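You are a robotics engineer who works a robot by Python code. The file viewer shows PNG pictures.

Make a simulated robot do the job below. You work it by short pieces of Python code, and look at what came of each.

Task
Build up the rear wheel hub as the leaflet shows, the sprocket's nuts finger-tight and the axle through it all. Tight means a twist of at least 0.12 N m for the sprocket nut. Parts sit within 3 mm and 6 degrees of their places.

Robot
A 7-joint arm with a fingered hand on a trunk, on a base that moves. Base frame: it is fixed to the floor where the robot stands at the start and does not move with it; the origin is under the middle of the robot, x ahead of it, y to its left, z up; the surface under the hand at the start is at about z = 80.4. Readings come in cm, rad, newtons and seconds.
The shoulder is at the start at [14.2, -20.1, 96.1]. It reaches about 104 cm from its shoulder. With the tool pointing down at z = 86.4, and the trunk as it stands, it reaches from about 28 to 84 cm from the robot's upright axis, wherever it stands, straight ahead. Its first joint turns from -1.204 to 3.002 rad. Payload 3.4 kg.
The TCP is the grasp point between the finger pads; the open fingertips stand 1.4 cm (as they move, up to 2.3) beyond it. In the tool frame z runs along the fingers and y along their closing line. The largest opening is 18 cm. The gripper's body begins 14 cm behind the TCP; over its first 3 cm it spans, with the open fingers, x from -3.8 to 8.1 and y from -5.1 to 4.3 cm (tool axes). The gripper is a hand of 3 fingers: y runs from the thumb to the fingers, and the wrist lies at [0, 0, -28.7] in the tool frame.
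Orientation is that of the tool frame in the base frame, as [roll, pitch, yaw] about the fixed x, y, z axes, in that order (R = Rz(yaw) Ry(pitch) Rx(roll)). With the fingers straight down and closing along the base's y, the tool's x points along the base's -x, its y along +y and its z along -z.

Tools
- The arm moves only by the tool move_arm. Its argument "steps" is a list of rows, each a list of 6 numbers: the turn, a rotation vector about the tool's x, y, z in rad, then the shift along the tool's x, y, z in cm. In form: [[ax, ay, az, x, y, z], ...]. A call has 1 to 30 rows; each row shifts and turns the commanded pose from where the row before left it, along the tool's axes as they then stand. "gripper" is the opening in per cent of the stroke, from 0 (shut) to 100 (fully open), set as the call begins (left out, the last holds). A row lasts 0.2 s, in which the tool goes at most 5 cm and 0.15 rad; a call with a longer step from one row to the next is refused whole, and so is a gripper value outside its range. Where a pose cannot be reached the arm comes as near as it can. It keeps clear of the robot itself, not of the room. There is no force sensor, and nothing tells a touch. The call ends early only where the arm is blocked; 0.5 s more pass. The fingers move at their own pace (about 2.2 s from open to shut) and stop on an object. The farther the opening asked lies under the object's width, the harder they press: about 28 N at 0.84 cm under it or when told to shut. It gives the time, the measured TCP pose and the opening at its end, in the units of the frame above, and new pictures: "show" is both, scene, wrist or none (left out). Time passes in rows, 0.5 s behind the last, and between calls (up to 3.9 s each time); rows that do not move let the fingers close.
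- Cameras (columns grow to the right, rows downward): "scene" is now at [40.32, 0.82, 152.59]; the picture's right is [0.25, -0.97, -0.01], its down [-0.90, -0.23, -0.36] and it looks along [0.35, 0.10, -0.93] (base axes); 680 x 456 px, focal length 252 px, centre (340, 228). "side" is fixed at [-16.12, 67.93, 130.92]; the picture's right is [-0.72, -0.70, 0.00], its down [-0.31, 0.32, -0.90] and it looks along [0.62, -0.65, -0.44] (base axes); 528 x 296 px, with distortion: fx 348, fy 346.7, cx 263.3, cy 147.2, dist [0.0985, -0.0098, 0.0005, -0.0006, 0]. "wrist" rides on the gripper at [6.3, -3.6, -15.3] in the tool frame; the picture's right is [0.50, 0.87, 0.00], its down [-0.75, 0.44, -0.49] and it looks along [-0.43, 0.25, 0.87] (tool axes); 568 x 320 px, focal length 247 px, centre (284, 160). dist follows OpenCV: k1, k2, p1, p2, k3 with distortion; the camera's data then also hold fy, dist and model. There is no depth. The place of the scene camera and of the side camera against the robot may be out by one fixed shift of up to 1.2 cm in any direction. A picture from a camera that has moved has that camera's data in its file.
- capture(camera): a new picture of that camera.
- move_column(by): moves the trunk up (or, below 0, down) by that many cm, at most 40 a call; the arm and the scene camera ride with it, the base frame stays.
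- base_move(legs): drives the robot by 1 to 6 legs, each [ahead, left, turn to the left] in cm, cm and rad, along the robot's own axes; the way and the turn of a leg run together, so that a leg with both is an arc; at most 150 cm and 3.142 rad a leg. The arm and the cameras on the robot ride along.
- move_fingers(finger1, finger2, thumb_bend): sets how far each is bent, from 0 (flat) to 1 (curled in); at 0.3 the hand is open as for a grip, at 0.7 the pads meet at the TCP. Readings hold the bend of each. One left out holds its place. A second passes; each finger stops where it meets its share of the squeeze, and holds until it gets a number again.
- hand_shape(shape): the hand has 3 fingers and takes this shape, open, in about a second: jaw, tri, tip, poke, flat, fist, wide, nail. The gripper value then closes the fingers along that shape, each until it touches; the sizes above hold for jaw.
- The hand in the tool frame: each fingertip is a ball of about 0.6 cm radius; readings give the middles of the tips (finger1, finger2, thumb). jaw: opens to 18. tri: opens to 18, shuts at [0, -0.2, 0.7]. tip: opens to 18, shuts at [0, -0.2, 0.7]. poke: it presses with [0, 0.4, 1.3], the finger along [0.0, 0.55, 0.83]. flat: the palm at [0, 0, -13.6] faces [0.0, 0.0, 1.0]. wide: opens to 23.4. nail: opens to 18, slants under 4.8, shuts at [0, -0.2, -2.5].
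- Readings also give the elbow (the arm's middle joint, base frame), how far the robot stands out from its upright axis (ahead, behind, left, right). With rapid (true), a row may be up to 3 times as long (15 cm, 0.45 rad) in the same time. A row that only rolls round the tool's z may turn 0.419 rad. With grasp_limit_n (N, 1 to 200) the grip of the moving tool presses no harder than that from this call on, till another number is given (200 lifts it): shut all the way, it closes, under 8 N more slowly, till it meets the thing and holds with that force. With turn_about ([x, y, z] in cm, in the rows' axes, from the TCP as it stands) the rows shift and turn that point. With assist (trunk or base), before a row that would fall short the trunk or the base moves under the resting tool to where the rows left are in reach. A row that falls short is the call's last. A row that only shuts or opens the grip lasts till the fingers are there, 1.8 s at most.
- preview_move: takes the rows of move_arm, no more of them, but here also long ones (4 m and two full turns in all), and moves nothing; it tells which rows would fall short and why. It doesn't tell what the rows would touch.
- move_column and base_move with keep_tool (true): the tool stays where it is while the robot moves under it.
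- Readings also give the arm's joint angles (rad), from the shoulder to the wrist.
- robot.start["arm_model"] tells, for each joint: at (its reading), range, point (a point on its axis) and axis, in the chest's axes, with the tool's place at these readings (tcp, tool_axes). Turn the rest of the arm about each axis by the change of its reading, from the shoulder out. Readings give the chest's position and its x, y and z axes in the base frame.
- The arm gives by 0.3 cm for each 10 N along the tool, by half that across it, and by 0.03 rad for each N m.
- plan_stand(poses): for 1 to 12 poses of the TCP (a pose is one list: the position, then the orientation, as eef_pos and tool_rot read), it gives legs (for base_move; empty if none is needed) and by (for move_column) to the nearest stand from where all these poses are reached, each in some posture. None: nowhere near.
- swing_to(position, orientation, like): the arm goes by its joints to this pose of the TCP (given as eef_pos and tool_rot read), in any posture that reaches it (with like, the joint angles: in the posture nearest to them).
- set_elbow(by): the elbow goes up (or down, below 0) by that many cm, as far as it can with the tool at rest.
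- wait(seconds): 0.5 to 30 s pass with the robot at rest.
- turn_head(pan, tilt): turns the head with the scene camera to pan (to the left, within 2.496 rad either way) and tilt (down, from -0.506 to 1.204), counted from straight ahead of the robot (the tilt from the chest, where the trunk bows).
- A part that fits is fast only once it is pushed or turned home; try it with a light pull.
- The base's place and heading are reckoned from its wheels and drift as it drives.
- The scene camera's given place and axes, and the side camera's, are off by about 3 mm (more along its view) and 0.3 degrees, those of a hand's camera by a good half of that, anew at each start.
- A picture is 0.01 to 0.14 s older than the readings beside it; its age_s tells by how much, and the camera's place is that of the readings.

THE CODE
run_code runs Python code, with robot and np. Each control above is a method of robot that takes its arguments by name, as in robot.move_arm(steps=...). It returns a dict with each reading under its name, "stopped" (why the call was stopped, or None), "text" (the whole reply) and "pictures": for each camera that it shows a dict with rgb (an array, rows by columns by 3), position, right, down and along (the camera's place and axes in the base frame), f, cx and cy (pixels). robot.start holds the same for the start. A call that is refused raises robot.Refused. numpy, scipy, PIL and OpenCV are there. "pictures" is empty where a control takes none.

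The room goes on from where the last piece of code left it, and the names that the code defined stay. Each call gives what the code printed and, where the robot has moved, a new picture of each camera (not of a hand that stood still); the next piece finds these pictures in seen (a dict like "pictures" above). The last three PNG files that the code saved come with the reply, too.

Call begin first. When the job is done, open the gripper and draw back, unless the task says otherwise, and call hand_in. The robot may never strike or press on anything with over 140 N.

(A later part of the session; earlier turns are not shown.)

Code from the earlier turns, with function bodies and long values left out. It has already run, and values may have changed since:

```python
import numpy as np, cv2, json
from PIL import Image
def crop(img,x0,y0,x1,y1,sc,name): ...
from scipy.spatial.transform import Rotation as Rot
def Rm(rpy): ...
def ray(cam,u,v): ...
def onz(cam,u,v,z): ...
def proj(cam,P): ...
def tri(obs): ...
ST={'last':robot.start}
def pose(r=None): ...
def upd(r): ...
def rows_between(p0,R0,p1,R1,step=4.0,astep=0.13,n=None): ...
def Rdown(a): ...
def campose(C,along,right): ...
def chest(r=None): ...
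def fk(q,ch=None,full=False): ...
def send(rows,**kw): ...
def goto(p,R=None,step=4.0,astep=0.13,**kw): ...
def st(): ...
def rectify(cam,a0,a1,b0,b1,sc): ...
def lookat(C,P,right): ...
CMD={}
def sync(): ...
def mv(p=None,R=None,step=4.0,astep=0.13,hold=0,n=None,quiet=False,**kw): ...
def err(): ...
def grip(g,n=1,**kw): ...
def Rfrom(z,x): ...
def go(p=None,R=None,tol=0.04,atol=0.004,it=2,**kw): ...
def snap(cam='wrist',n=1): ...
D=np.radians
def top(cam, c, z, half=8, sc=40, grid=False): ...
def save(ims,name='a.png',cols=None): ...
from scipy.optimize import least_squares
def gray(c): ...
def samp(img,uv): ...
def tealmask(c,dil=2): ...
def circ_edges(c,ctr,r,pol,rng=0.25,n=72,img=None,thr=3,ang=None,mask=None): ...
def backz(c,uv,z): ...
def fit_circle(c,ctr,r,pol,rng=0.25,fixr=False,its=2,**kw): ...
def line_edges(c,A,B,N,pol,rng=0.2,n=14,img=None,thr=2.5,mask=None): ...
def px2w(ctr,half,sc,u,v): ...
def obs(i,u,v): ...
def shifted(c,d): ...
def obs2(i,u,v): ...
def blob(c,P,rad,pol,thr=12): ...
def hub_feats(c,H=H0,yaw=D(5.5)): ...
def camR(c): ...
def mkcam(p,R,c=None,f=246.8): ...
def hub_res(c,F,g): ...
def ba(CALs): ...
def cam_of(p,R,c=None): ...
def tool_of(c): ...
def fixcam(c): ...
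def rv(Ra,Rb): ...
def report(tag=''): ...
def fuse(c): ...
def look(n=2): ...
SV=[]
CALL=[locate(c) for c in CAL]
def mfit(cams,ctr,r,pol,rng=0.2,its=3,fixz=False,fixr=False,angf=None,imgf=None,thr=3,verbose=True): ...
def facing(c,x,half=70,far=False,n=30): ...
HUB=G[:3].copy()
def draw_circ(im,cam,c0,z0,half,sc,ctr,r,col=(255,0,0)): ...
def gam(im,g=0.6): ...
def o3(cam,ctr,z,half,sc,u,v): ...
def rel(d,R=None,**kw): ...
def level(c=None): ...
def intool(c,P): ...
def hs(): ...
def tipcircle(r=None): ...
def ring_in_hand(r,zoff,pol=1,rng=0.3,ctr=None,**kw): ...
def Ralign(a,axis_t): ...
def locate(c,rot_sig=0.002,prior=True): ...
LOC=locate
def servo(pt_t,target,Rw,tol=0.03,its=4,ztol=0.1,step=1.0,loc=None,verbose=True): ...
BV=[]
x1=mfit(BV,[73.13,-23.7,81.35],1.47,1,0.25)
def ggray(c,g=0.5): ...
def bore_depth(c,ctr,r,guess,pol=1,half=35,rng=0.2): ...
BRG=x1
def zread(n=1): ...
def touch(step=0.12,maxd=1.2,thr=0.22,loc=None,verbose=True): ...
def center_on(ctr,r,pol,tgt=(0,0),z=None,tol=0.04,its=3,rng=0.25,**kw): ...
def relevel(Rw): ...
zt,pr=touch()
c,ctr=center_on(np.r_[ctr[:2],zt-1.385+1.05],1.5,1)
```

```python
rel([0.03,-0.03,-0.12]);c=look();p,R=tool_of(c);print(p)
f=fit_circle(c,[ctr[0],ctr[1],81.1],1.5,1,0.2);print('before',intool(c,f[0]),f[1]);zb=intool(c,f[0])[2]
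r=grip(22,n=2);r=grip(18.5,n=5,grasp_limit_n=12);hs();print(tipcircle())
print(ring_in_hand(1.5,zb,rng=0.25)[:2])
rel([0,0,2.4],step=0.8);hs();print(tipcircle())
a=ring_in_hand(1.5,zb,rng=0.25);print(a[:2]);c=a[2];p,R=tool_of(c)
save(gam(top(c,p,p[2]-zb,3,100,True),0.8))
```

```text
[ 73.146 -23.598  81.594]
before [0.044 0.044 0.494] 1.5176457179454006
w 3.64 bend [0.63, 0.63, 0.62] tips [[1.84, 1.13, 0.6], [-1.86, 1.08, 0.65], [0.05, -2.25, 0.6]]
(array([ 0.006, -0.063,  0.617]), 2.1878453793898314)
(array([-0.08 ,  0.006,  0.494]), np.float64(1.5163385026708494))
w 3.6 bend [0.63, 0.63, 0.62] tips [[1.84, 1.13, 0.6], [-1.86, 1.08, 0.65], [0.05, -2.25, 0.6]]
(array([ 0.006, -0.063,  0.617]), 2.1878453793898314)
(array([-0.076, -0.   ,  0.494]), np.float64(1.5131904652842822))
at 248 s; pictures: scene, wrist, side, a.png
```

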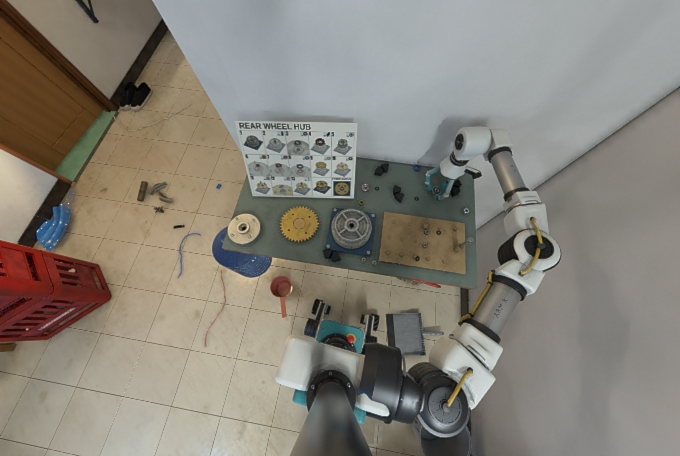

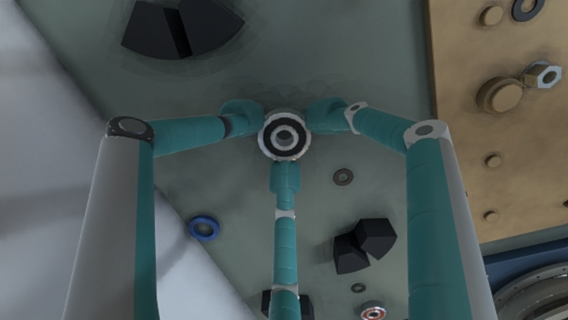

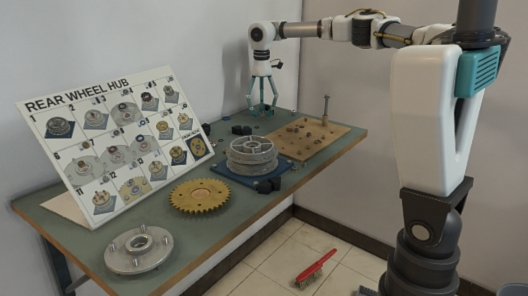

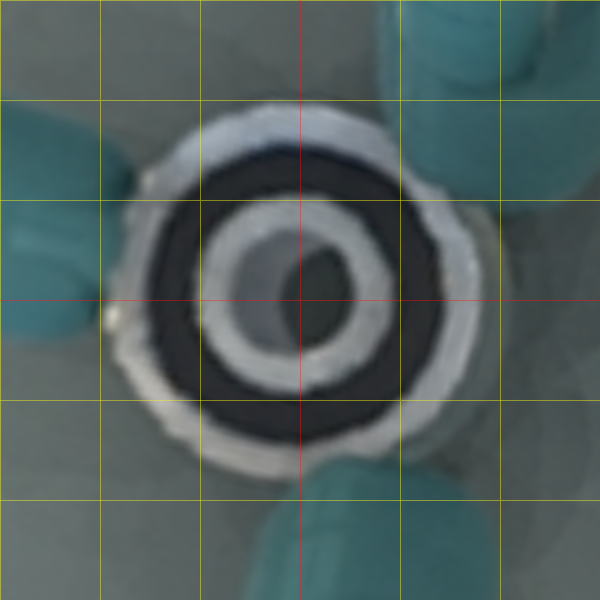

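```python
rel([0,0,12]);mv([HUB[0],HUB[1],95],Rdown(D(135)),quiet=True);mv([HUB[0],HUB[1],90.3],hold=2,quiet=True);hs()
a=ring_in_hand(1.5,0.37,rng=0.25);print(a[:2])
bot=np.r_[a[0][:2],1.57];Rw=Rdown(D(135))
c=servo(bot,np.r_[HUB[:2],88.05],Rw,tol=0.02,its=6)
p,R=tool_of(c)
im=top(c,HUB,87.8,3,120,False);draw_circ(im,c,HUB,87.8,3,120,HUB,1.88);draw_circ(im,c,HUB,87.8,3,120,p+R@bot,1.85,(0,255,0));save(gam(im))
```

```text
w 3.56 bend [0.64, 0.63, 0.62] tips [[1.92, 0.95, 0.58], [-1.86, 1.08, 0.65], [0.0, -2.27, 0.71]]
(array([-0.05 , -0.119,  0.37 ]), np.float64(1.5156894950997888))
  at [48.357  5.969 88.807] d [-0.015 -0.168 -0.757] rot [0.2 2.1 1.7] shift [-0.104 -0.059 -0.044]
  at [48.329  5.809 88.018] d [ 0.013 -0.007  0.032] rot [0.  1.8 3.1] shift [-0.119 -0.001 -0.05 ]
at 255 s; pictures: scene, wrist, side, a.png
```

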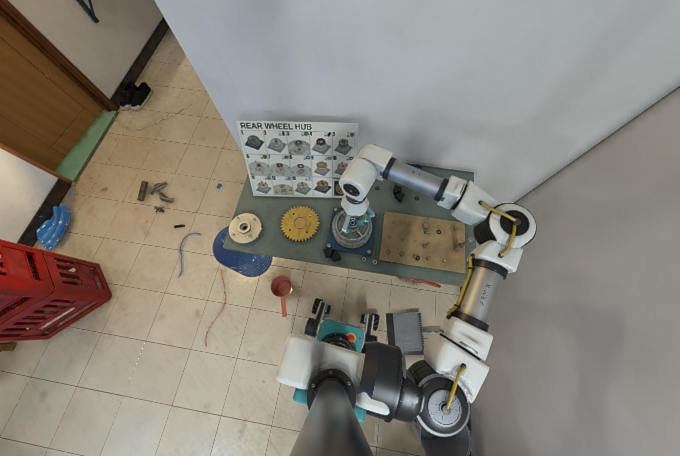

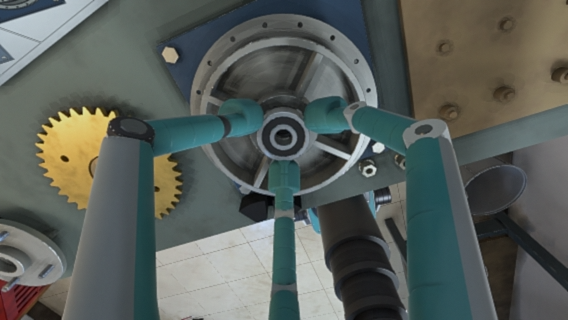

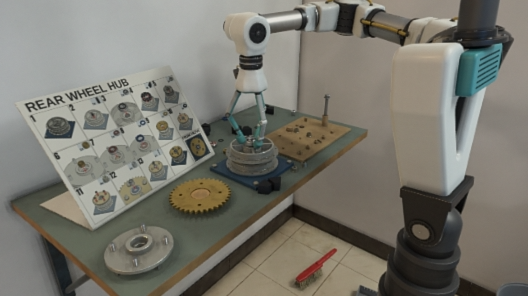

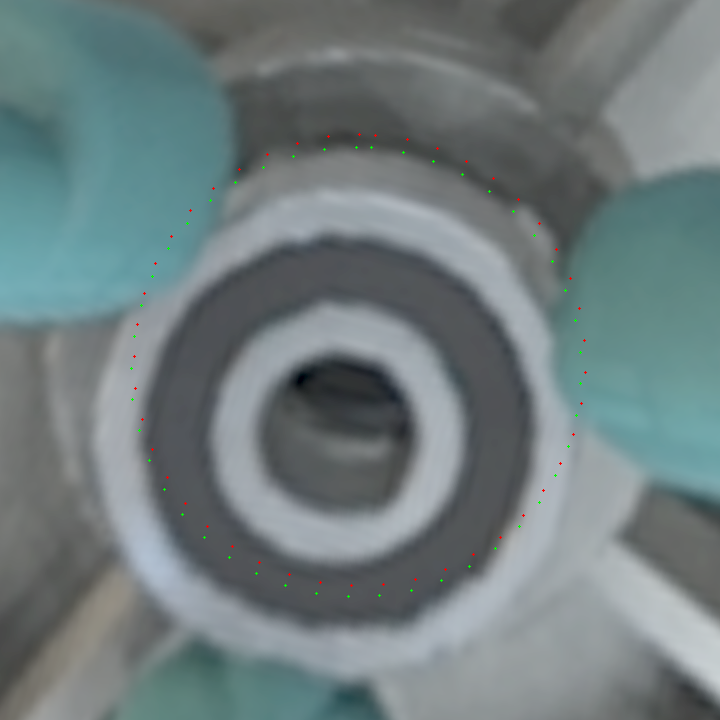

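```python
print(ring_in_hand(1.5,0.37,rng=0.2)[:2])
zt,pr=touch(step=0.1,maxd=0.9,thr=0.15,loc=LOC);print(zt,pr);hs()
a=ring_in_hand(1.5,0.37,rng=0.2);print(a[:2])
c=LOC(snap(n=2));p,R=tool_of(c);print(p,p+R@np.r_[a[0][:2],1.57])
im=top(c,HUB,87.8,3,120,False);draw_circ(im,c,HUB,87.8,3,120,HUB,1.88);save(gam(im))
```

```text
(array([-0.038, -0.123,  0.37 ]), np.float64(1.5162072743562471))
cmd [89.54 89.44 89.34 89.24 89.14 89.04 88.94 88.84] z [89.59 89.49 89.36 89.34 89.26 89.17 89.15 89.14]
89.14075023744388 0.2493084501690248
w 3.56 bend [0.63, 0.63, 0.62] tips [[1.9, 1.05, 0.66], [-1.9, 1.01, 0.63], [0.0, -2.27, 0.71]]
(array([-0.008, -0.117,  0.37 ]), np.float64(1.5257351646750545))
[48.199  5.717 89.14 ] [48.28   5.804 87.57 ]
at 259 s; pictures: scene, wrist, side, a.png
```

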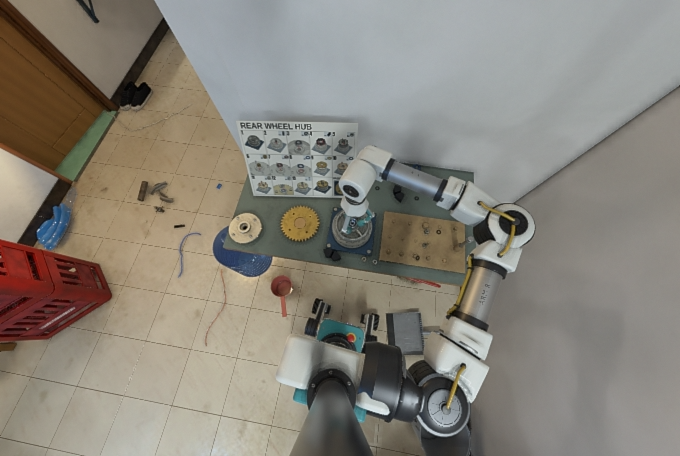

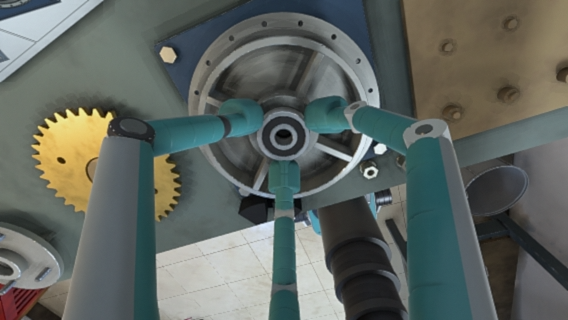

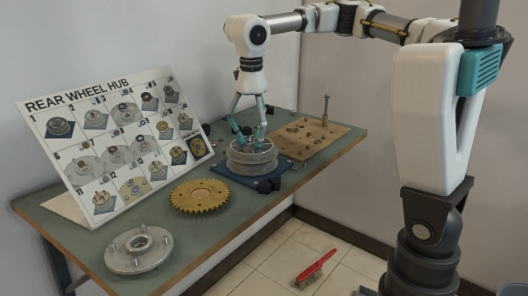

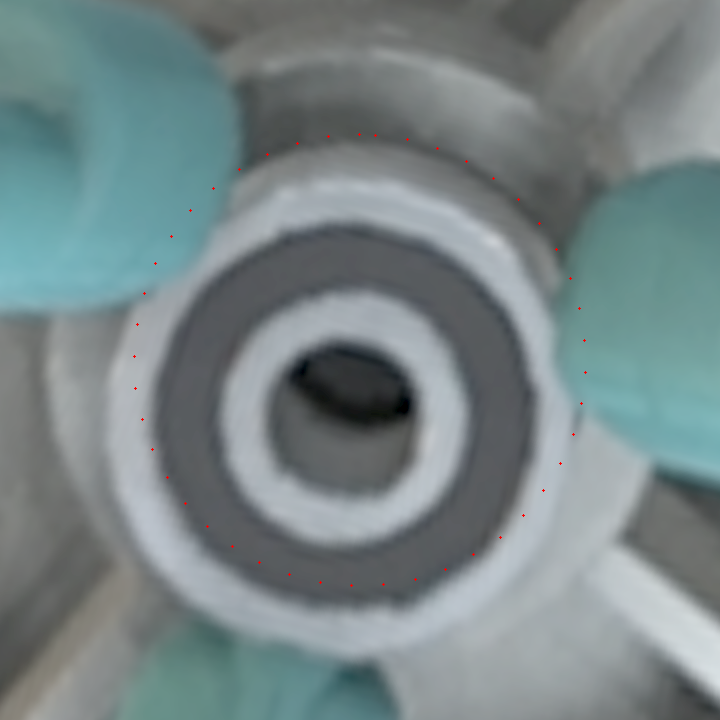

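```python
rel([0,0,0.2]);r=grip(25,n=4);rel([0,0,1.5],gripper=40.)
c=LOC(snap(n=2));p,R=tool_of(c);print(p)
for z in (88.2,88.6,89.0):
    f=fit_circle(c,np.r_[HUB[:2],z],1.5,1,0.3,its=3);print(z,f[0]-HUB,f[1],f[3])
im=top(c,HUB,87.8,3,120,False);draw_circ(im,c,HUB,87.8,3,120,HUB,1.88);save(gam(im))
```

```text
[48.152  5.677 90.648]
88.2 [ 0.039 -0.021  0.395] 1.5131498493868583 0.0058224385788033794
88.6 [ 0.188 -0.064  0.795] 1.4790705892807665 0.005712526970960918
89.0 [ 0.337 -0.108  1.195] 1.444991879164249 0.005601552973035995
at 262 s; pictures: scene, wrist, side, a.png
```

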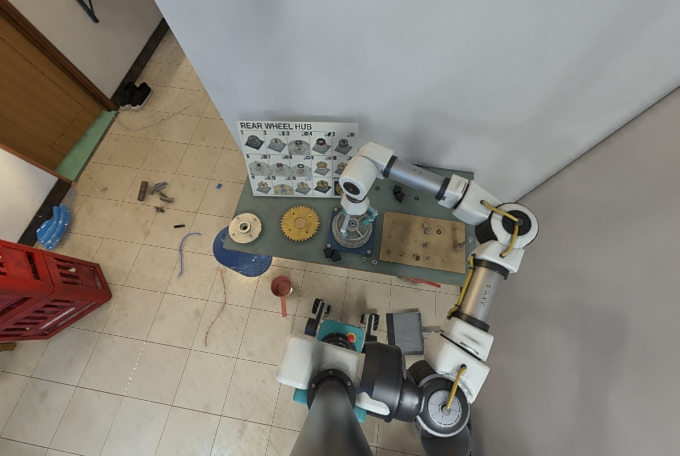

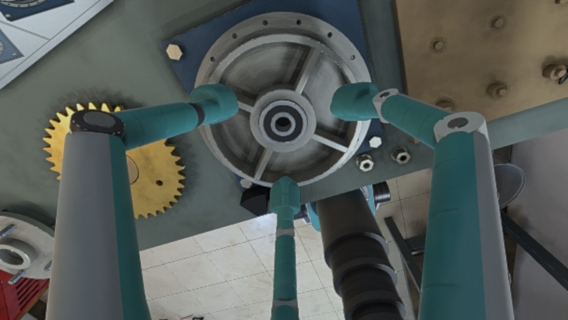

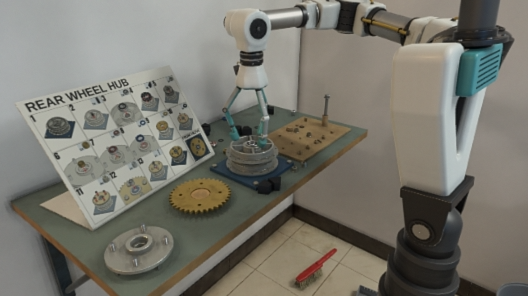

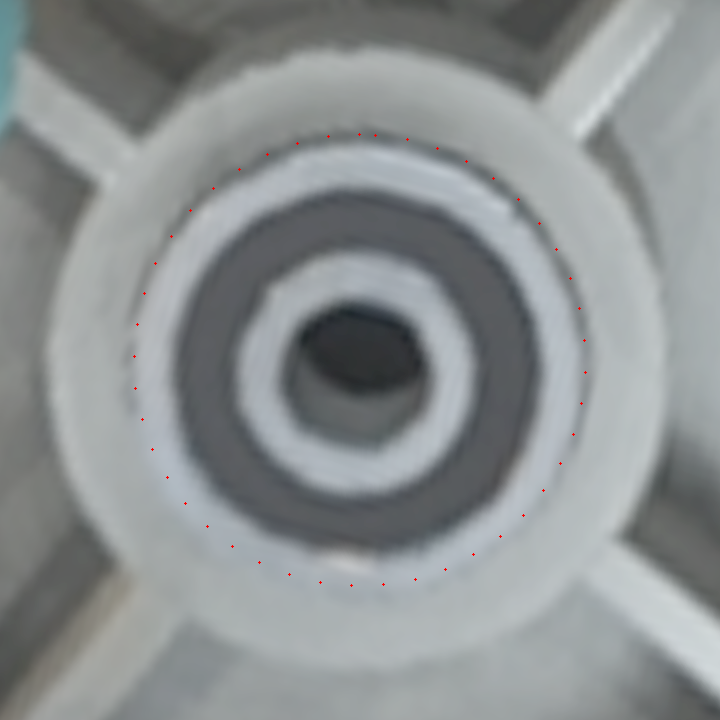

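```python
r=grip(10,n=4)
c=servo(np.zeros(3),np.r_[HUB[:2],89.95],Rdown(D(135)),tol=0.06,its=3)
zt,pr=touch(step=0.12,maxd=1.0,thr=0.2,loc=LOC);print(zt,pr,'top',zt-1.385)
rel([0,0,-0.45],step=0.15,hold=3);c=LOC(snap());print(tool_of(c)[0],CMD['p']);hs()
rel([0,0,2.5]);r=grip(45,n=4)
V=[]
for a in (135,225,45):
    mv(np.r_[HUB[:2],91],Rdown(D(a)),hold=2,quiet=True);V.append(LOC(snap(n=2)))
x=mfit(V,np.r_[HUB[:2],88.15],1.5,1)
save([gam(top(c,HUB,87.8,6.5,40,False),0.8) for c in V])
HV=V
```

```text
at [48.141  5.682 90.631] d [ 0.201  0.119 -0.681] rot [0.1 1.7 2.7] shift [-0.102 -0.034 -0.035]
  at [48.4    5.819 89.893] d [-0.058 -0.018  0.057] rot [0.9 0.4 2.7] shift [-0.084 -0.075 -0.063]
  at [48.38   5.815 89.983] d [-0.038 -0.014 -0.033] rot [-0.5  1.8  2.9] shift [-0.124 -0.085 -0.014]
cmd [89.92 89.8  89.68 89.56 89.44 89.32] z [89.98 89.89 89.74 89.64 89.6  89.59]
89.59162797727825 0.20754486112164727 top 88.20662797727825
[48.335  5.892 89.607] [48.471  5.734 88.869]
w 1.77 bend [0.66, 0.66, 0.66] tips [[1.29, 0.83, 0.73], [-1.34, 0.67, 0.69], [-0.07, -1.5, 0.7]]
[48.34   5.801 88.197  1.51 ] n [72, 72, 72] med 0.009
at 283 s; pictures: scene, wrist, side, a.png
```

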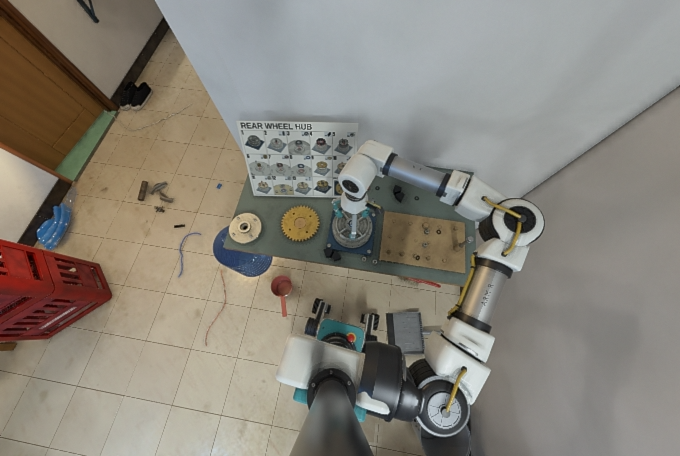

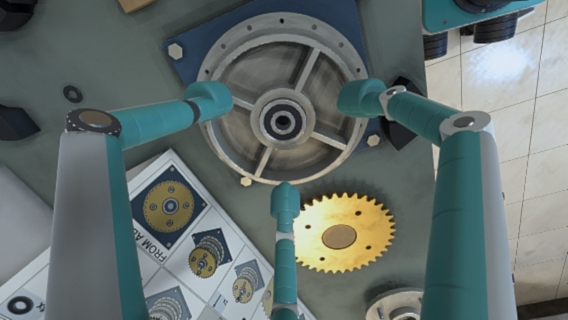

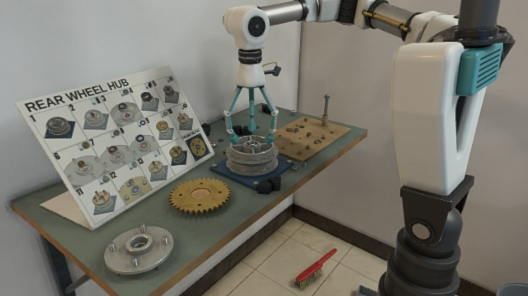

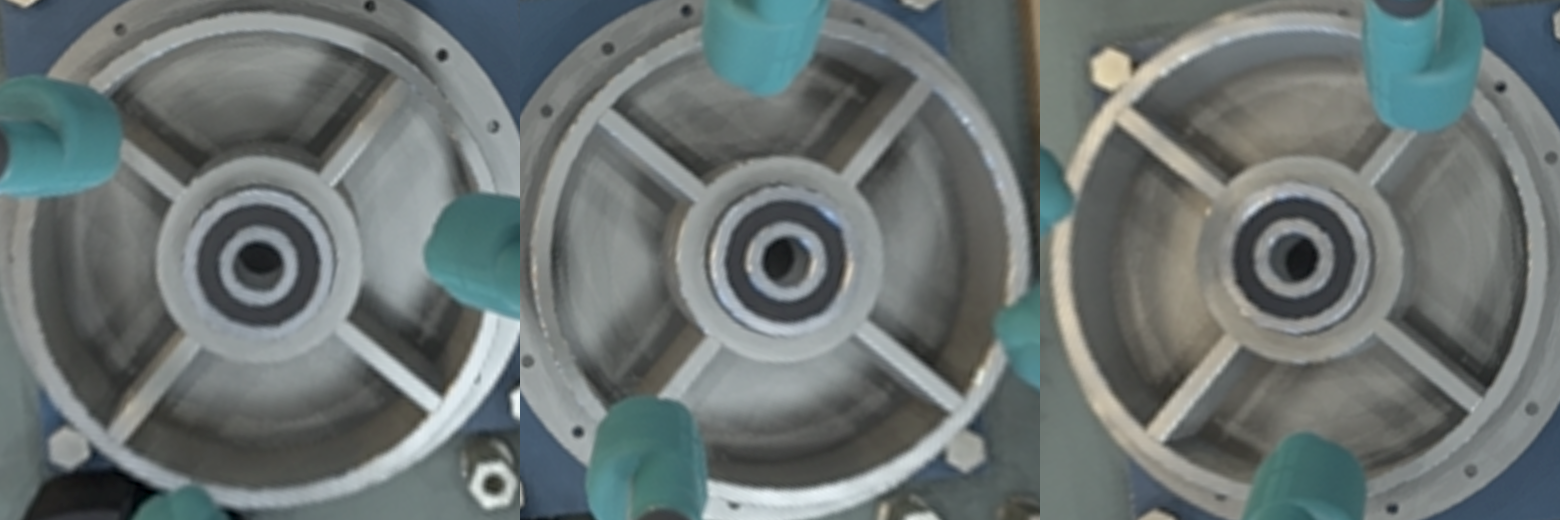

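```python
mv([HUB[0],HUB[1],94],gripper=62.,quiet=True);mv([69,-8.7,94],Rdown(D(45)),quiet=True)
DV=[]
for a in (45,135,225):
    mv([69,-8.7,86.0],Rdown(D(a)),hold=2,quiet=True);DV.append(look(3))
save([gam(top(c,(69,-8.7),82.6,4.5,60,True),0.55) for c in DV])
```

```text
at 293 s; pictures: scene, wrist, side, a.png
```

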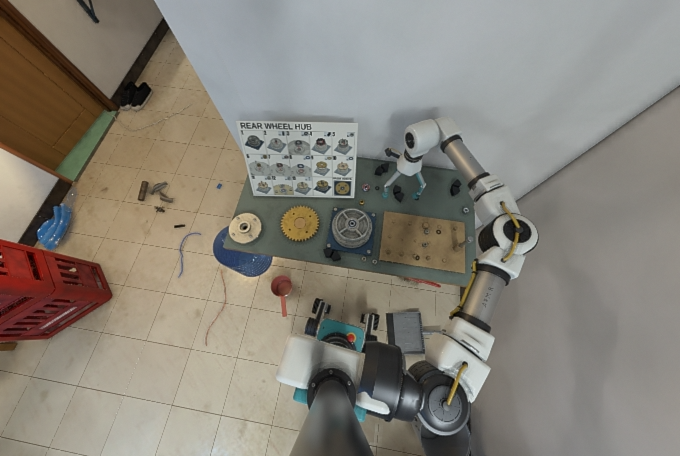

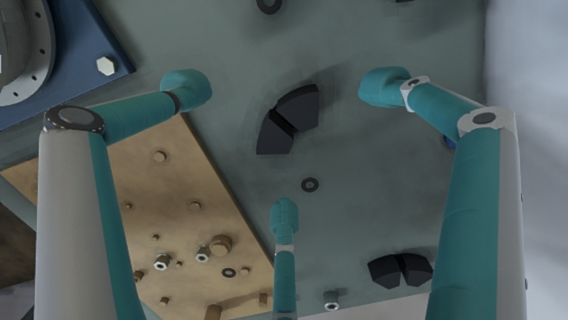

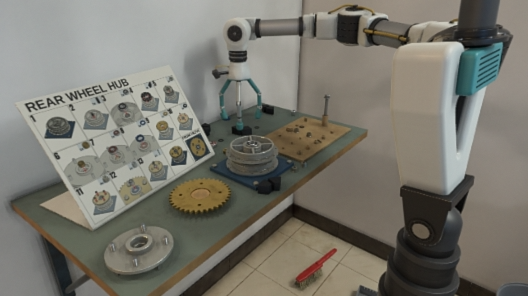

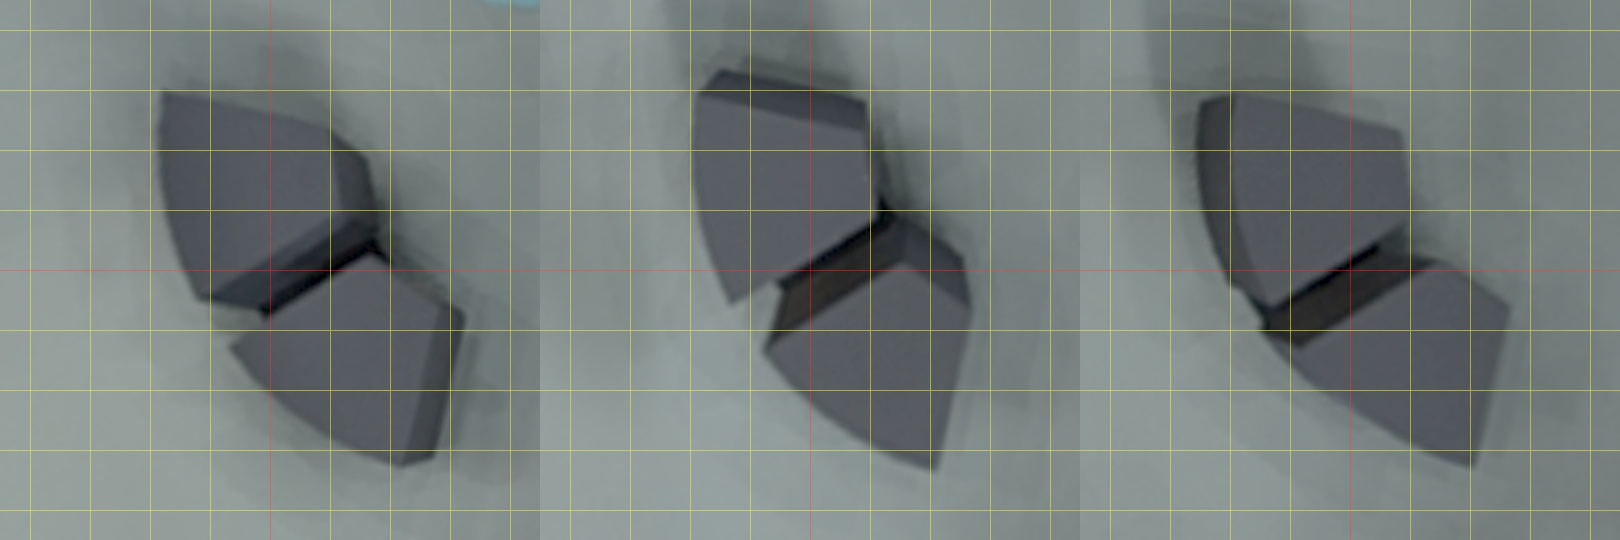

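```python
def damper_edges(sh):
    Ro,s,e,ui,ri=sh  # outer radius, slot half width, end offset, u of inner slot corner, radius of inner end corner
    E=[]
    a0=np.arcsin(s/Ro);a1=np.pi/4-np.arcsin(e/Ro);ai=np.pi/4-np.arcsin(e/ri)
    for sg in (1,-1):
        m=np.array([1,sg])
        oe=Ro*np.array([np.cos(a1),np.sin(a1)]);os_=Ro*np.array([np.cos(a0),np.sin(a0)]);ie=ri*np.array([np.cos(ai),np.sin(ai)]);is_=np.array([ui,s])
        for a in np.linspace(a0+0.05,a1-0.05,14): 
            n=np.array([np.cos(a),np.sin(a)]);E.append((Ro*n*m,n*m,0))
        for k,(A,B,nn) in enumerate([(oe,ie,10),(ie,is_,5),(is_,os_,8)]):
            d=(B-A)/np.linalg.norm(B-A);n=np.array([d[1],-d[0]])
            for t in np.linspace(0.15,0.85,nn):E.append(((A+t*(B-A))*m,n*m,k+1))
    return np.array([x[0] for x in E]),np.array([x[1] for x in E]),np.array([x[2] for x in E])
def R2(a): return np.array([[np.cos(a),-np.sin(a)],[np.sin(a),np.cos(a)]])
def pt_edges(c,P,N,pol,rng,img,mask,thr=2):
    t=np.linspace(-rng,rng,41);uv=proj(c,P[:,None,:]+t[None,:,None]*N[:,None,:]);I=samp(img,uv)
    pl=np.linalg.norm(uv[:,1]-uv[:,0],axis=1)[:,None];Gd=np.gradient(I,axis=1)/pl;Gd=np.abs(Gd) if pol==0 else Gd*pol
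    k=Gd.argmax(1);ok=[];out=[]
    for i,j in enumerate(k):
        u=uv[i,j]
        if j in(0,40) or Gd[i,j]<thr or not(2<u[0]<566 and 2<u[1]<318) or mask[int(u[1]),int(u[0])]:continue
        den=Gd[i,j-1]-2*Gd[i,j]+Gd[i,j+1];f=0.5*(Gd[i,j-1]-Gd[i,j+1])/den if den<0 else 0
        ok.append(i);out.append(u+f*(uv[i,j+1]-uv[i,j]))
    return np.array(ok,int),np.array(out).reshape(-1,2)
DSH=np.array([5.6,0.47,0.32,2.75,2.9]);DH=2.7
def fit_damper(cams,x,free=(0,1,2),rngs=(0.35,0.2,0.12),sh=None,h=None,bottom=True,verbose=True):
    """x = [Ox,Oy,theta,ztop]"""
    y=np.r_[x,DSH if sh is None else sh,DH if h is None else h].astype(float);free=list(free)
    def pts(y):
        P,N,K=damper_edges(y[4:9]);R=R2(y[2]);return P@R.T+y[:2],N@R.T,K
    for rng in rngs:
        P,N,K=pts(y);O=[]
        for c in cams:
            img=ggray(c,0.6);m=tealmask(c,3);v=c['position'][:2]-P;fc=(v*N).sum(1)/np.linalg.norm(v,axis=1)
            for sel,low in [(np.where(fc<-0.15)[0],0)]+([(np.where((fc>0.3)&(K!=3))[0],1)] if bottom else []):
                if len(sel)==0: continue
                z=y[3]-low*y[9]
                ok,uv=pt_edges(c,np.c_[P[sel],np.full(len(sel),z)],np.c_[N[sel],np.zeros(len(sel))],1,rng,img,m)
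                keep=K[sel[ok]]!=3
                if keep.any():O.append((c,sel[ok][keep],uv[keep],low))
            sel=np.where(K==3)[0]
            ok,uv=pt_edges(c,np.c_[P[sel],np.full(len(sel),y[3])],np.c_[N[sel],np.zeros(len(sel))],-1,rng,img,m)
            if len(ok):O.append((c,sel[ok],uv,0))
        def f(w):
            yy=y.copy();yy[free]=w;P,N,K=pts(yy)
            return np.concatenate([((backz(c,uv,yy[3]-low*yy[9])[:,:2]-P[i])*N[i]).sum(1) for c,i,uv,low in O])
        s=least_squares(f,y[free],loss='cauchy',f_scale=0.03);y[free]=s.x
    if verbose: print('damper',y[:2],round(np.degrees(y[2]),2),y[3:],'n',len(s.fun),'med',np.median(np.abs(s.fun)).round(3))
    return y
def draw_pts(im,cam,c0,z0,half,sc,P,col=(255,0,0)):
    Q=backz(cam,proj(cam,P),z0);pts=np.stack([(c0[1]+half-Q[:,1])*sc,(c0[0]+half-Q[:,0])*sc],-1)
    for p in pts: cv2.circle(im,(int(p[0]),int(p[1])),1,col,-1)
    return im
def show_damper(c,y,half=4.5,sc=55,g=0.55):
    P,N,K=damper_edges(y[4:9]);P=P@R2(y[2]).T+y[:2];c0=y[:2]+4.2*np.array([np.cos(y[2]),np.sin(y[2])])
    im=gam(top(c,c0,y[3],half,sc),g);draw_pts(im,c,c0,y[3],half,sc,np.c_[P,np.full(len(P),y[3])]);draw_pts(im,c,c0,y[3],half,sc,np.c_[P,np.full(len(P),y[3]-y[9])][::2],(0,255,0));return im
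th=D(121.2);O=np.array([68.06,-7.655])-5.58*np.array([np.cos(th),np.sin(th)])
y=fit_damper(DV,[O[0],O[1],th,82.7],free=(0,1,2,3));y=fit_damper(DV,y[:4],free=range(10),rngs=(0.2,0.12,0.1))
save([show_damper(c,y) for c in DV])
# pocket floor depth
for c in CALL[3:8]: print(np.median(bore_depth(c,HUB,5.735,2.0,pol=-1,half=25,rng=0.35)),end=' ')
```

```text
damper [ 71.064 -12.403] 122.15 [82.512  5.6    0.47   0.32   2.75   2.9    2.7  ] n 181 med 0.021
damper [ 71.101 -12.528] 121.83 [82.642  5.672  0.413  0.441  2.961  3.008  3.042] n 167 med 0.014
2.4 2.49 2.34 1.705 2.4450000000000003
at 293 s; pictures: a.png
```

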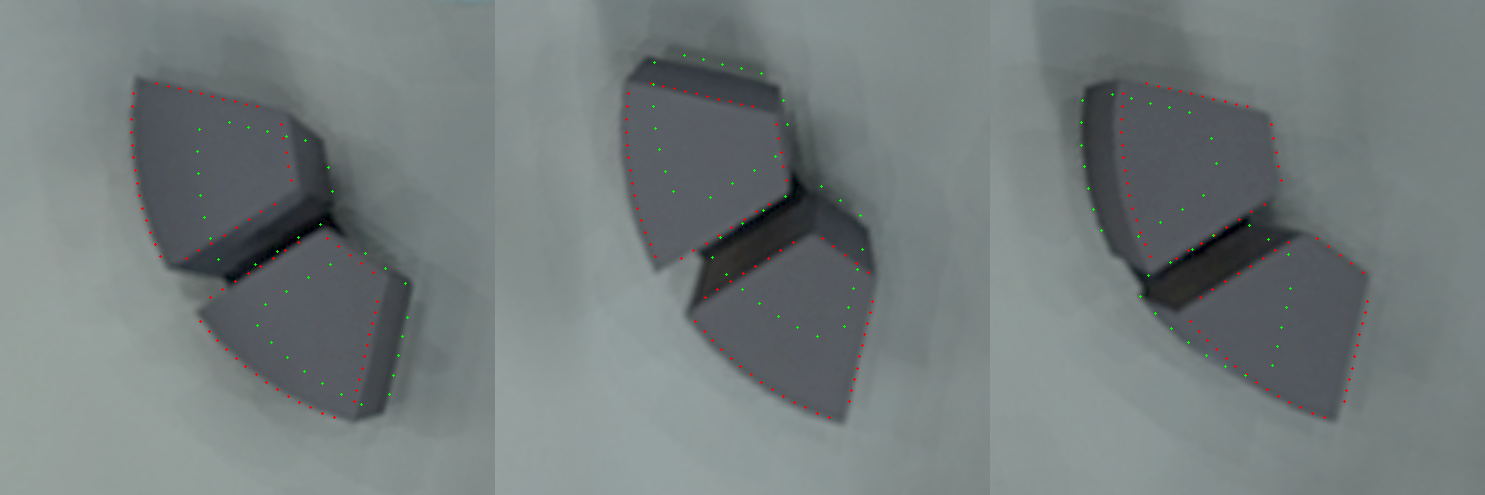

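```python
DSH=y[4:9].copy();DH=2.85;DZ=82.64
def wrapa(a,lo=-30): return D((np.degrees(a)-lo)%360+lo)
def yaw_of(R): return np.arctan2(R[1,1],R[0,1])-np.pi/2
def goto_corr(p,Rw,c=None,step=1.0,**kw):
    """move so that the true tool pose (as camera c tells it) becomes p,Rw"""
    c=c or look(1);pt,Rt=tool_of(c);er=Rot.from_matrix(Rw@Rt.T).as_rotvec()
    return mv(CMD['p']+np.array(p)-pt,Rot.from_rotvec(er).as_matrix()@CMD['R'],hold=2,quiet=True,step=step,**kw)
def pick_damper(y,uc=4.8,openg=30.):
    for z in (DZ+2.2,DZ+0.25,DZ+0.25):
        th=y[2];p=np.r_[y[:2]+uc*np.array([np.cos(th),np.sin(th)]),z];Rw=Rdown(wrapa(th-np.pi/2))
        if z>DZ+1:
            mv(np.r_[p[:2],CMD['p'][2]],Rw,gripper=openg,quiet=True);mv(p,Rw,hold=2,quiet=True)
        else:
            pt,Rt=tool_of(c);print('  d',p-pt,rv(Rw,Rt).round(1))
            if np.linalg.norm(p-pt)<0.1 and np.linalg.norm(rv(Rw,Rt))<12:break
            goto_corr(p,Rw,c,step=0.7)
        c=look();y=fit_damper([c],np.r_[y[:3],DZ])
    return y,c
def damper_in_hand(zt,guess=None,c=None):
    c=c or look();p,R=tool_of(c)
    # work in a frame in which the tool is exactly upright
    cc=cam_of(np.array([0,0,0.]),Rdown(0),c)
    g=guess if guess is not None else [0,-4.8,np.pi/2]
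    yy=fit_damper([cc],np.r_[g[:3],-zt]);return yy,cc
y,c=pick_damper(y)
zt=tool_of(c)[0][2]-DZ;print('zt',zt)
r=grip(20,n=2);r=grip(15,n=5,grasp_limit_n=15);hs();print(tipcircle())
rel([0,0,2.4],step=0.8);hs()
yh,cc=damper_in_hand(zt)
save([show_damper(c,y),show_damper(cc,yh)])
```

```text
damper [ 71.306 -12.564] 122.79 [82.64   5.672  0.413  0.441  2.961  3.008  2.85 ] n 61 med 0.011
  d [-0.11  -0.004 -2.071] [   1.8    7.3 1633.2]
damper [ 71.308 -12.557] 122.79 [82.64   5.672  0.413  0.441  2.961  3.008  2.85 ] n 61 med 0.009
  d [-0.108  0.002 -2.026] [   1.7    7.2 1633.1]
damper [ 71.297 -12.558] 122.71 [82.64   5.672  0.413  0.441  2.961  3.008  2.85 ] n 61 med 0.009
zt 2.27591905055381
w 2.58 bend [0.64, 0.64, 0.64] tips [[1.71, 0.86, 0.7], [-1.76, 1.02, 0.69], [-0.04, -1.96, 0.82]]
(array([-0.068,  0.01 ,  0.737]), 1.970487779171686)
w 2.58 bend [0.64, 0.64, 0.64] tips [[1.71, 0.86, 0.7], [-1.76, 1.02, 0.69], [-0.04, -1.96, 0.82]]
damper [ 0.76  -4.649] 99.8 [-2.276  5.672  0.413  0.441  2.961  3.008  2.85 ] n 9 med 0.024
at 301 s; pictures: scene, wrist, side, a.png
```

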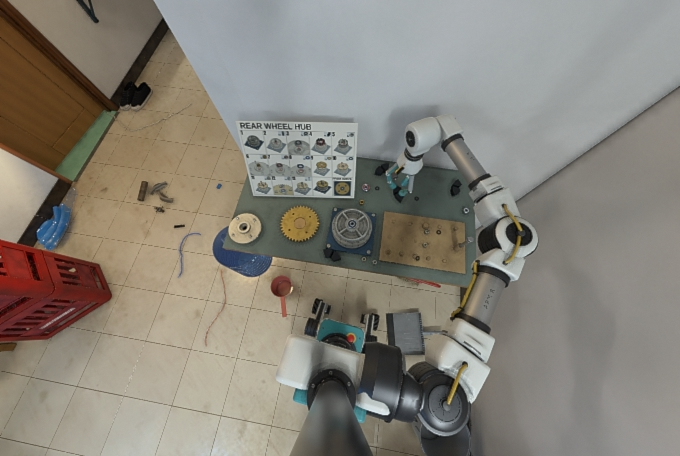

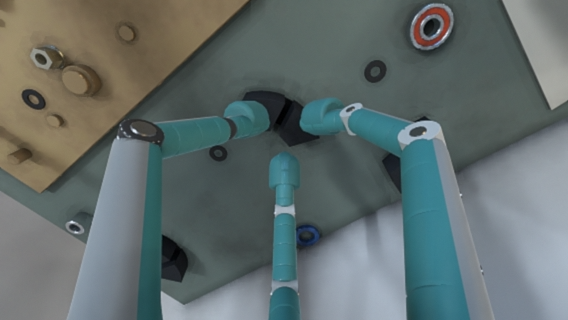

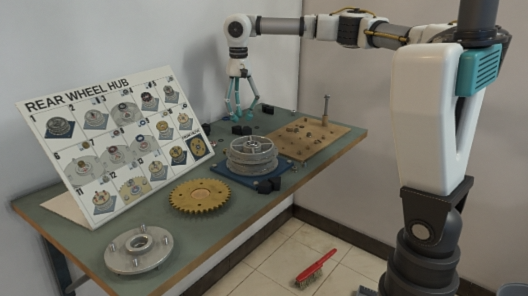

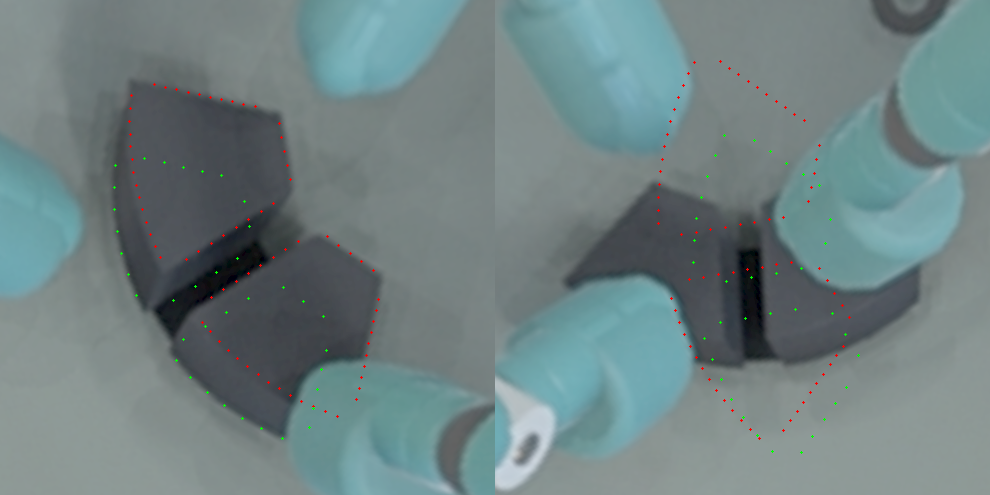

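```python
st();print(ST['last']['text'][:400]);print(np.degrees(yaw_of(pose()[1])),CMD['p'])
class Short(Exception):pass
def mv(p=None,R=None,step=4.0,astep=0.13,hold=0,n=None,quiet=False,lim=0.9,**kw):
    p0,R0=CMD['p'],CMD['R']
    p=p0.copy() if p is None else np.array(p,float); R=R0 if R is None else R
    rows=None
    if R0[2,2]<-0.7 and R[2,2]<-0.7:
        da=(yaw_of(R)-yaw_of(R0)+np.pi)%(2*np.pi)-np.pi; q7=ST['last']['joint angles'][6]
        if abs(da)>1.2:
            alt=da-2*np.pi*np.sign(da)
            if abs(q7-alt)<abs(q7-da) and abs(q7-da)>2.7: da=alt
            pm=(p+p0)/2;Rm_=Rot.from_euler('z',da/2).as_matrix()@R0
            rows=rows_between(p0,R0,pm,Rm_,step,astep)+rows_between(pm,Rm_,p,R,step,astep)
    if rows is None: rows=rows_between(p0,R0,p,R,step,astep,n)
    r=send(rows+[[0.]*6]*hold,**kw)
    CMD['p'],CMD['R']=p,R
    e,er=err()
    if r.get('stopped') or np.linalg.norm(e)>lim or np.linalg.norm(er)>0.06:
        print(r['text'][:500]);upd(robot.wait(seconds=0.5));sync();raise Short(f'{e} {er}')
    if not quiet and (np.linalg.norm(e)>0.3 or np.linalg.norm(er)>0.015): print('mv err',e,er)
    return r
sync()
rel([0,0,1.0],gripper=30.)
y,c=pick_damper(y);st()
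save([show_damper(c,y)])
```

```text
t 300.8 pos [68.76, -8.61, 87.37] rot [-3.142, 0.006, 2.08] w 2.58 tri q [1.73, 0.408, -1.588, 1.068, -1.55, 1.587, -2.991] trunk [-25.5, 28.7]
t: 300.8
eef_pos: [68.76, -8.61, 87.37]
tool_rot: [-3.142, 0.006, 2.08]
width: 2.58
shape: tri
bend: [0.64, 0.64, 0.64]
fingertips: [[1.71, 0.86, 0.7], [-1.76, 1.02, 0.69], [-0.04, -1.96, 0.82]]
joint angles: [1.73, 0.408, -1.588, 1.068, -1.55, 1.587, -2.991]
elbow: [42.0, -32.33, 116.03]
joints allow a turn about the tool's z of: [5.934, 0.0]
trunk travel left (down, up): [-25.5, 28.7]
robot x, y
-60.82463857824062 [68.351 -8.451 83.142]
damper [ 71.038 -12.529] 122.11 [82.64   5.672  0.413  0.441  2.961  3.008  2.85 ] n 66 med 0.013
  d [-0.14  -0.074 -1.821] [ -1.7  -3.  -14.5]
damper [ 71.089 -12.526] 121.97 [82.64   5.672  0.413  0.441  2.961  3.008  2.85 ] n 63 med 0.017
  d [-0.002  0.041 -0.182] [ 4.1 -2.9 -1. ]
damper [ 71.171 -12.543] 122.04 [82.64   5.672  0.413  0.441  2.961  3.008  2.85 ] n 63 med 0.018
t 312.6 pos [68.62, -8.48, 82.8] rot [-3.139, 0.003, -2.582] w 5.37 tri q [1.663, 0.412, -1.593, 1.075, -1.587, 1.525, 1.676] trunk [-25.5, 28.7]
at 313 s; pictures: scene, wrist, side, a.png
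```

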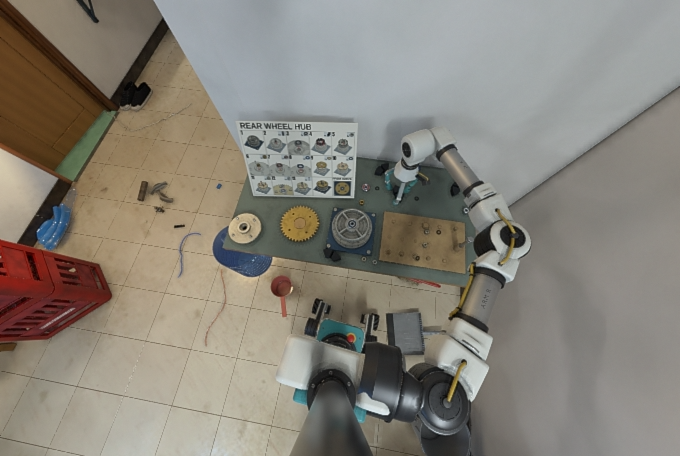

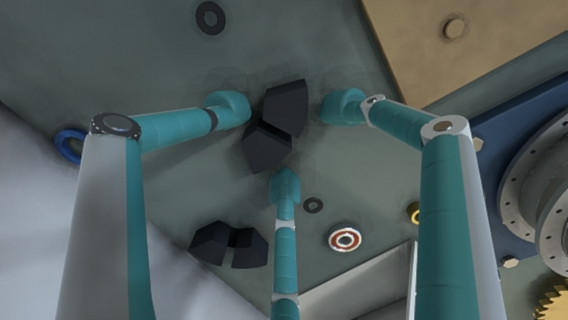

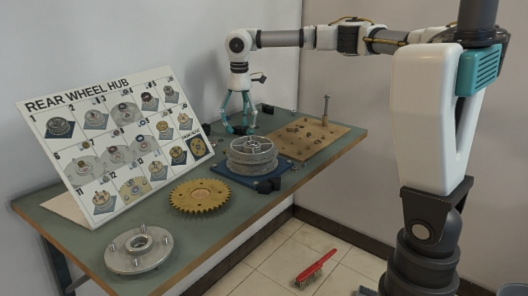

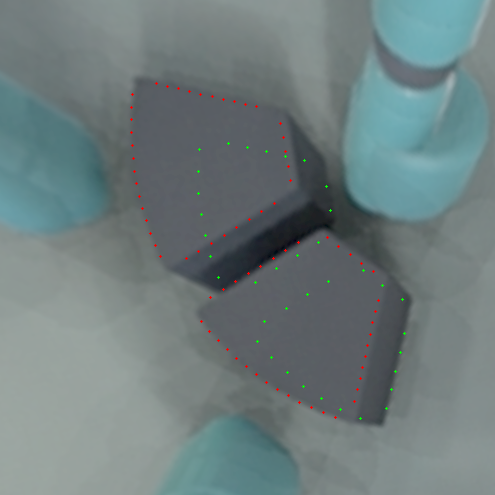

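```python
zt=tool_of(c)[0][2]-DZ;print('zt',zt)
r=grip(21,n=2);r=grip(15,n=5,grasp_limit_n=15);hs();print(tipcircle())
rel([0,0,2.4],step=0.8);hs()
yh,cc=damper_in_hand(zt)
y2=fit_damper([cc],yh[:4],free=(0,1,2,3),rngs=(0.12,))
save([show_damper(cc,yh)])
```

```text
zt 0.18790499215431566
w 2.78 bend [0.64, 0.64, 0.64] tips [[1.72, 0.94, 0.74], [-1.77, 0.95, 0.72], [-0.02, -2.24, 0.8]]
(array([-0.028, -0.169,  0.753]), 2.0705371006309585)
w 2.6 bend [0.64, 0.64, 0.64] tips [[1.72, 0.94, 0.74], [-1.77, 0.95, 0.72], [-0.01, -1.98, 0.8]]
damper [-0.046 -4.807] 92.35 [-0.188  5.672  0.413  0.441  2.961  3.008  2.85 ] n 16 med 0.021
damper [-0.078 -4.79 ] 91.95 [-0.192  5.672  0.413  0.441  2.961  3.008  2.85 ] n 17 med 0.017
at 317 s; pictures: scene, wrist, side, a.png
```

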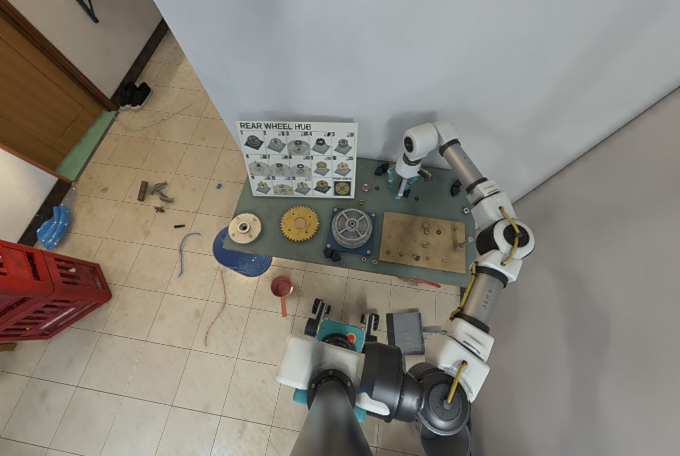

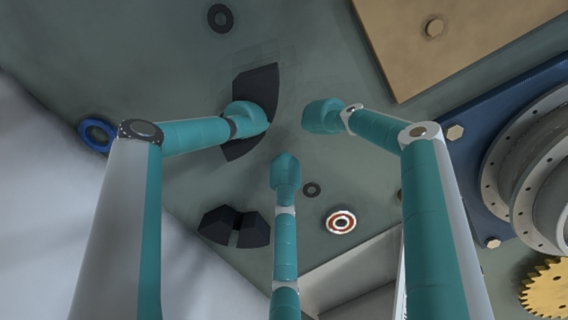

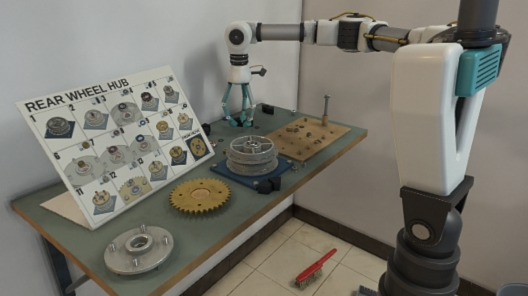

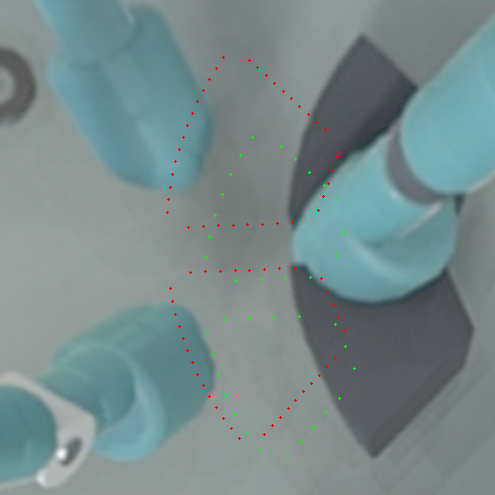

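```python
c=look(3);sd=snap('side',4)
def zoom(c,u,v,hw,hh,sc,g=0.7):
    u=int(np.clip(u,hw,c['rgb'].shape[1]-hw));v=int(np.clip(v,hh,c['rgb'].shape[0]-hh))
    return gam(np.array(Image.fromarray(c['rgb'][v-hh:v+hh,u-hw:u+hw]).resize((2*hw*sc,2*hh*sc),Image.BICUBIC)),g)
u,v=proj(sd,pose()[0])
save([zoom(c,270,120,70,70,5),zoom(sd,u,v,25,25,14)])
```

```text
at 317 s; pictures: a.png
```

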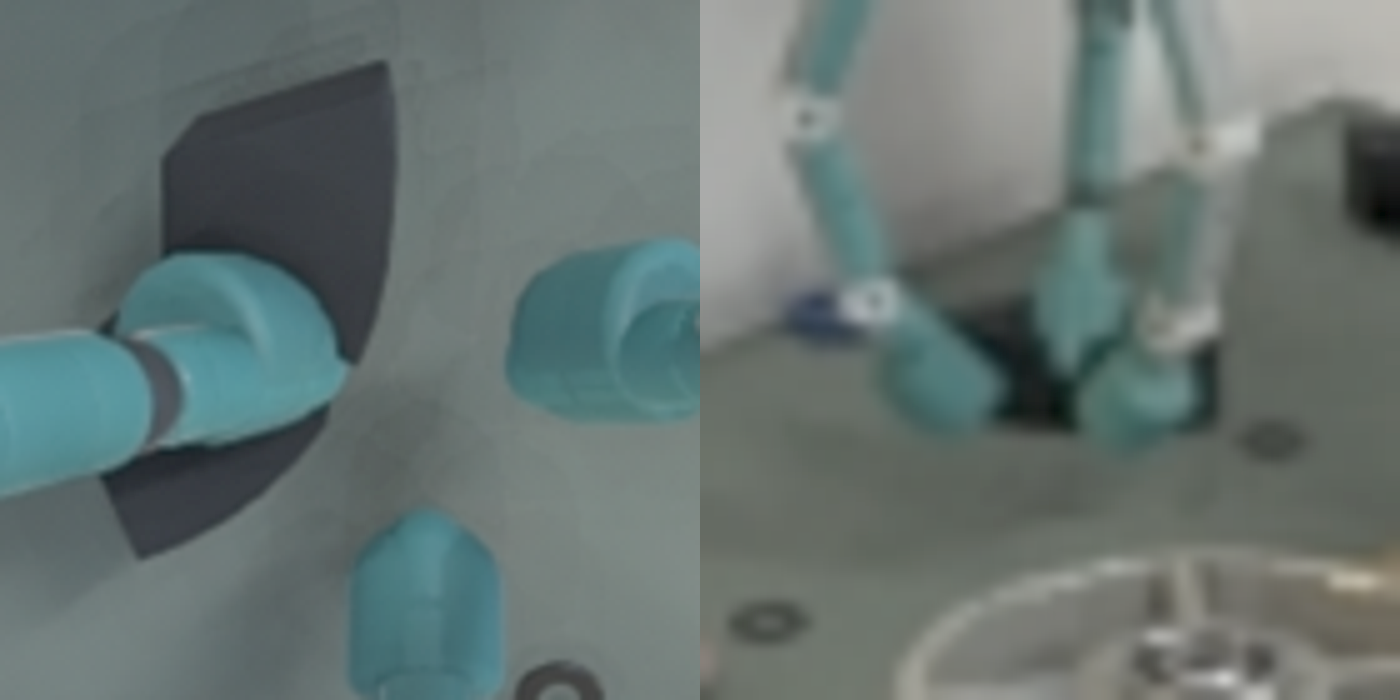

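```python
cc=cam_of(np.zeros(3),Rdown(0),c)
for z0 in (-0.2,-2.6):
    a=backz(cc,[200+386/5,50+64/5],z0);b=backz(cc,[200+140/5,50+558/5],z0);print(z0,a,b,np.linalg.norm(a-b))
P,N,K=damper_edges(DSH);print(2*DSH[0]*np.sin(np.pi/4-np.arcsin(DSH[2]/DSH[0])))
print(pose()[0])
```

```text
-0.2 [-4.026 -2.887 -0.2  ] [ 3.63  -2.692 -0.2  ] 7.658439711052202
-2.6 [-3.701 -2.781 -2.6  ] [ 5.14  -2.556 -2.6  ] 8.843565486198896
7.37433574207747
[68.59 -8.54 85.26]
at 317 s; pictures: none, as the robot has not moved
```

```python
c1=c
rel([0,0,0.3],step=0.15);c2=look(3);hs()
sd=snap('side',6);sn=snap('scene',6)
u,v=proj(sd,pose()[0]-[0,0,1.5]);u2,v2=proj(sn,pose()[0])
save([zoom(c1,270,120,70,70,4),zoom(c2,270,120,70,70,4),zoom(sd,u,v,20,20,14,0.5),zoom(sn,u2,v2,20,20,14,0.5)],cols=2)
```

```text
w 2.58 bend [0.64, 0.64, 0.64] tips [[1.72, 0.94, 0.74], [-1.77, 0.95, 0.72], [-0.01, -1.98, 0.8]]
at 319 s; pictures: scene, wrist, side, a.png
```

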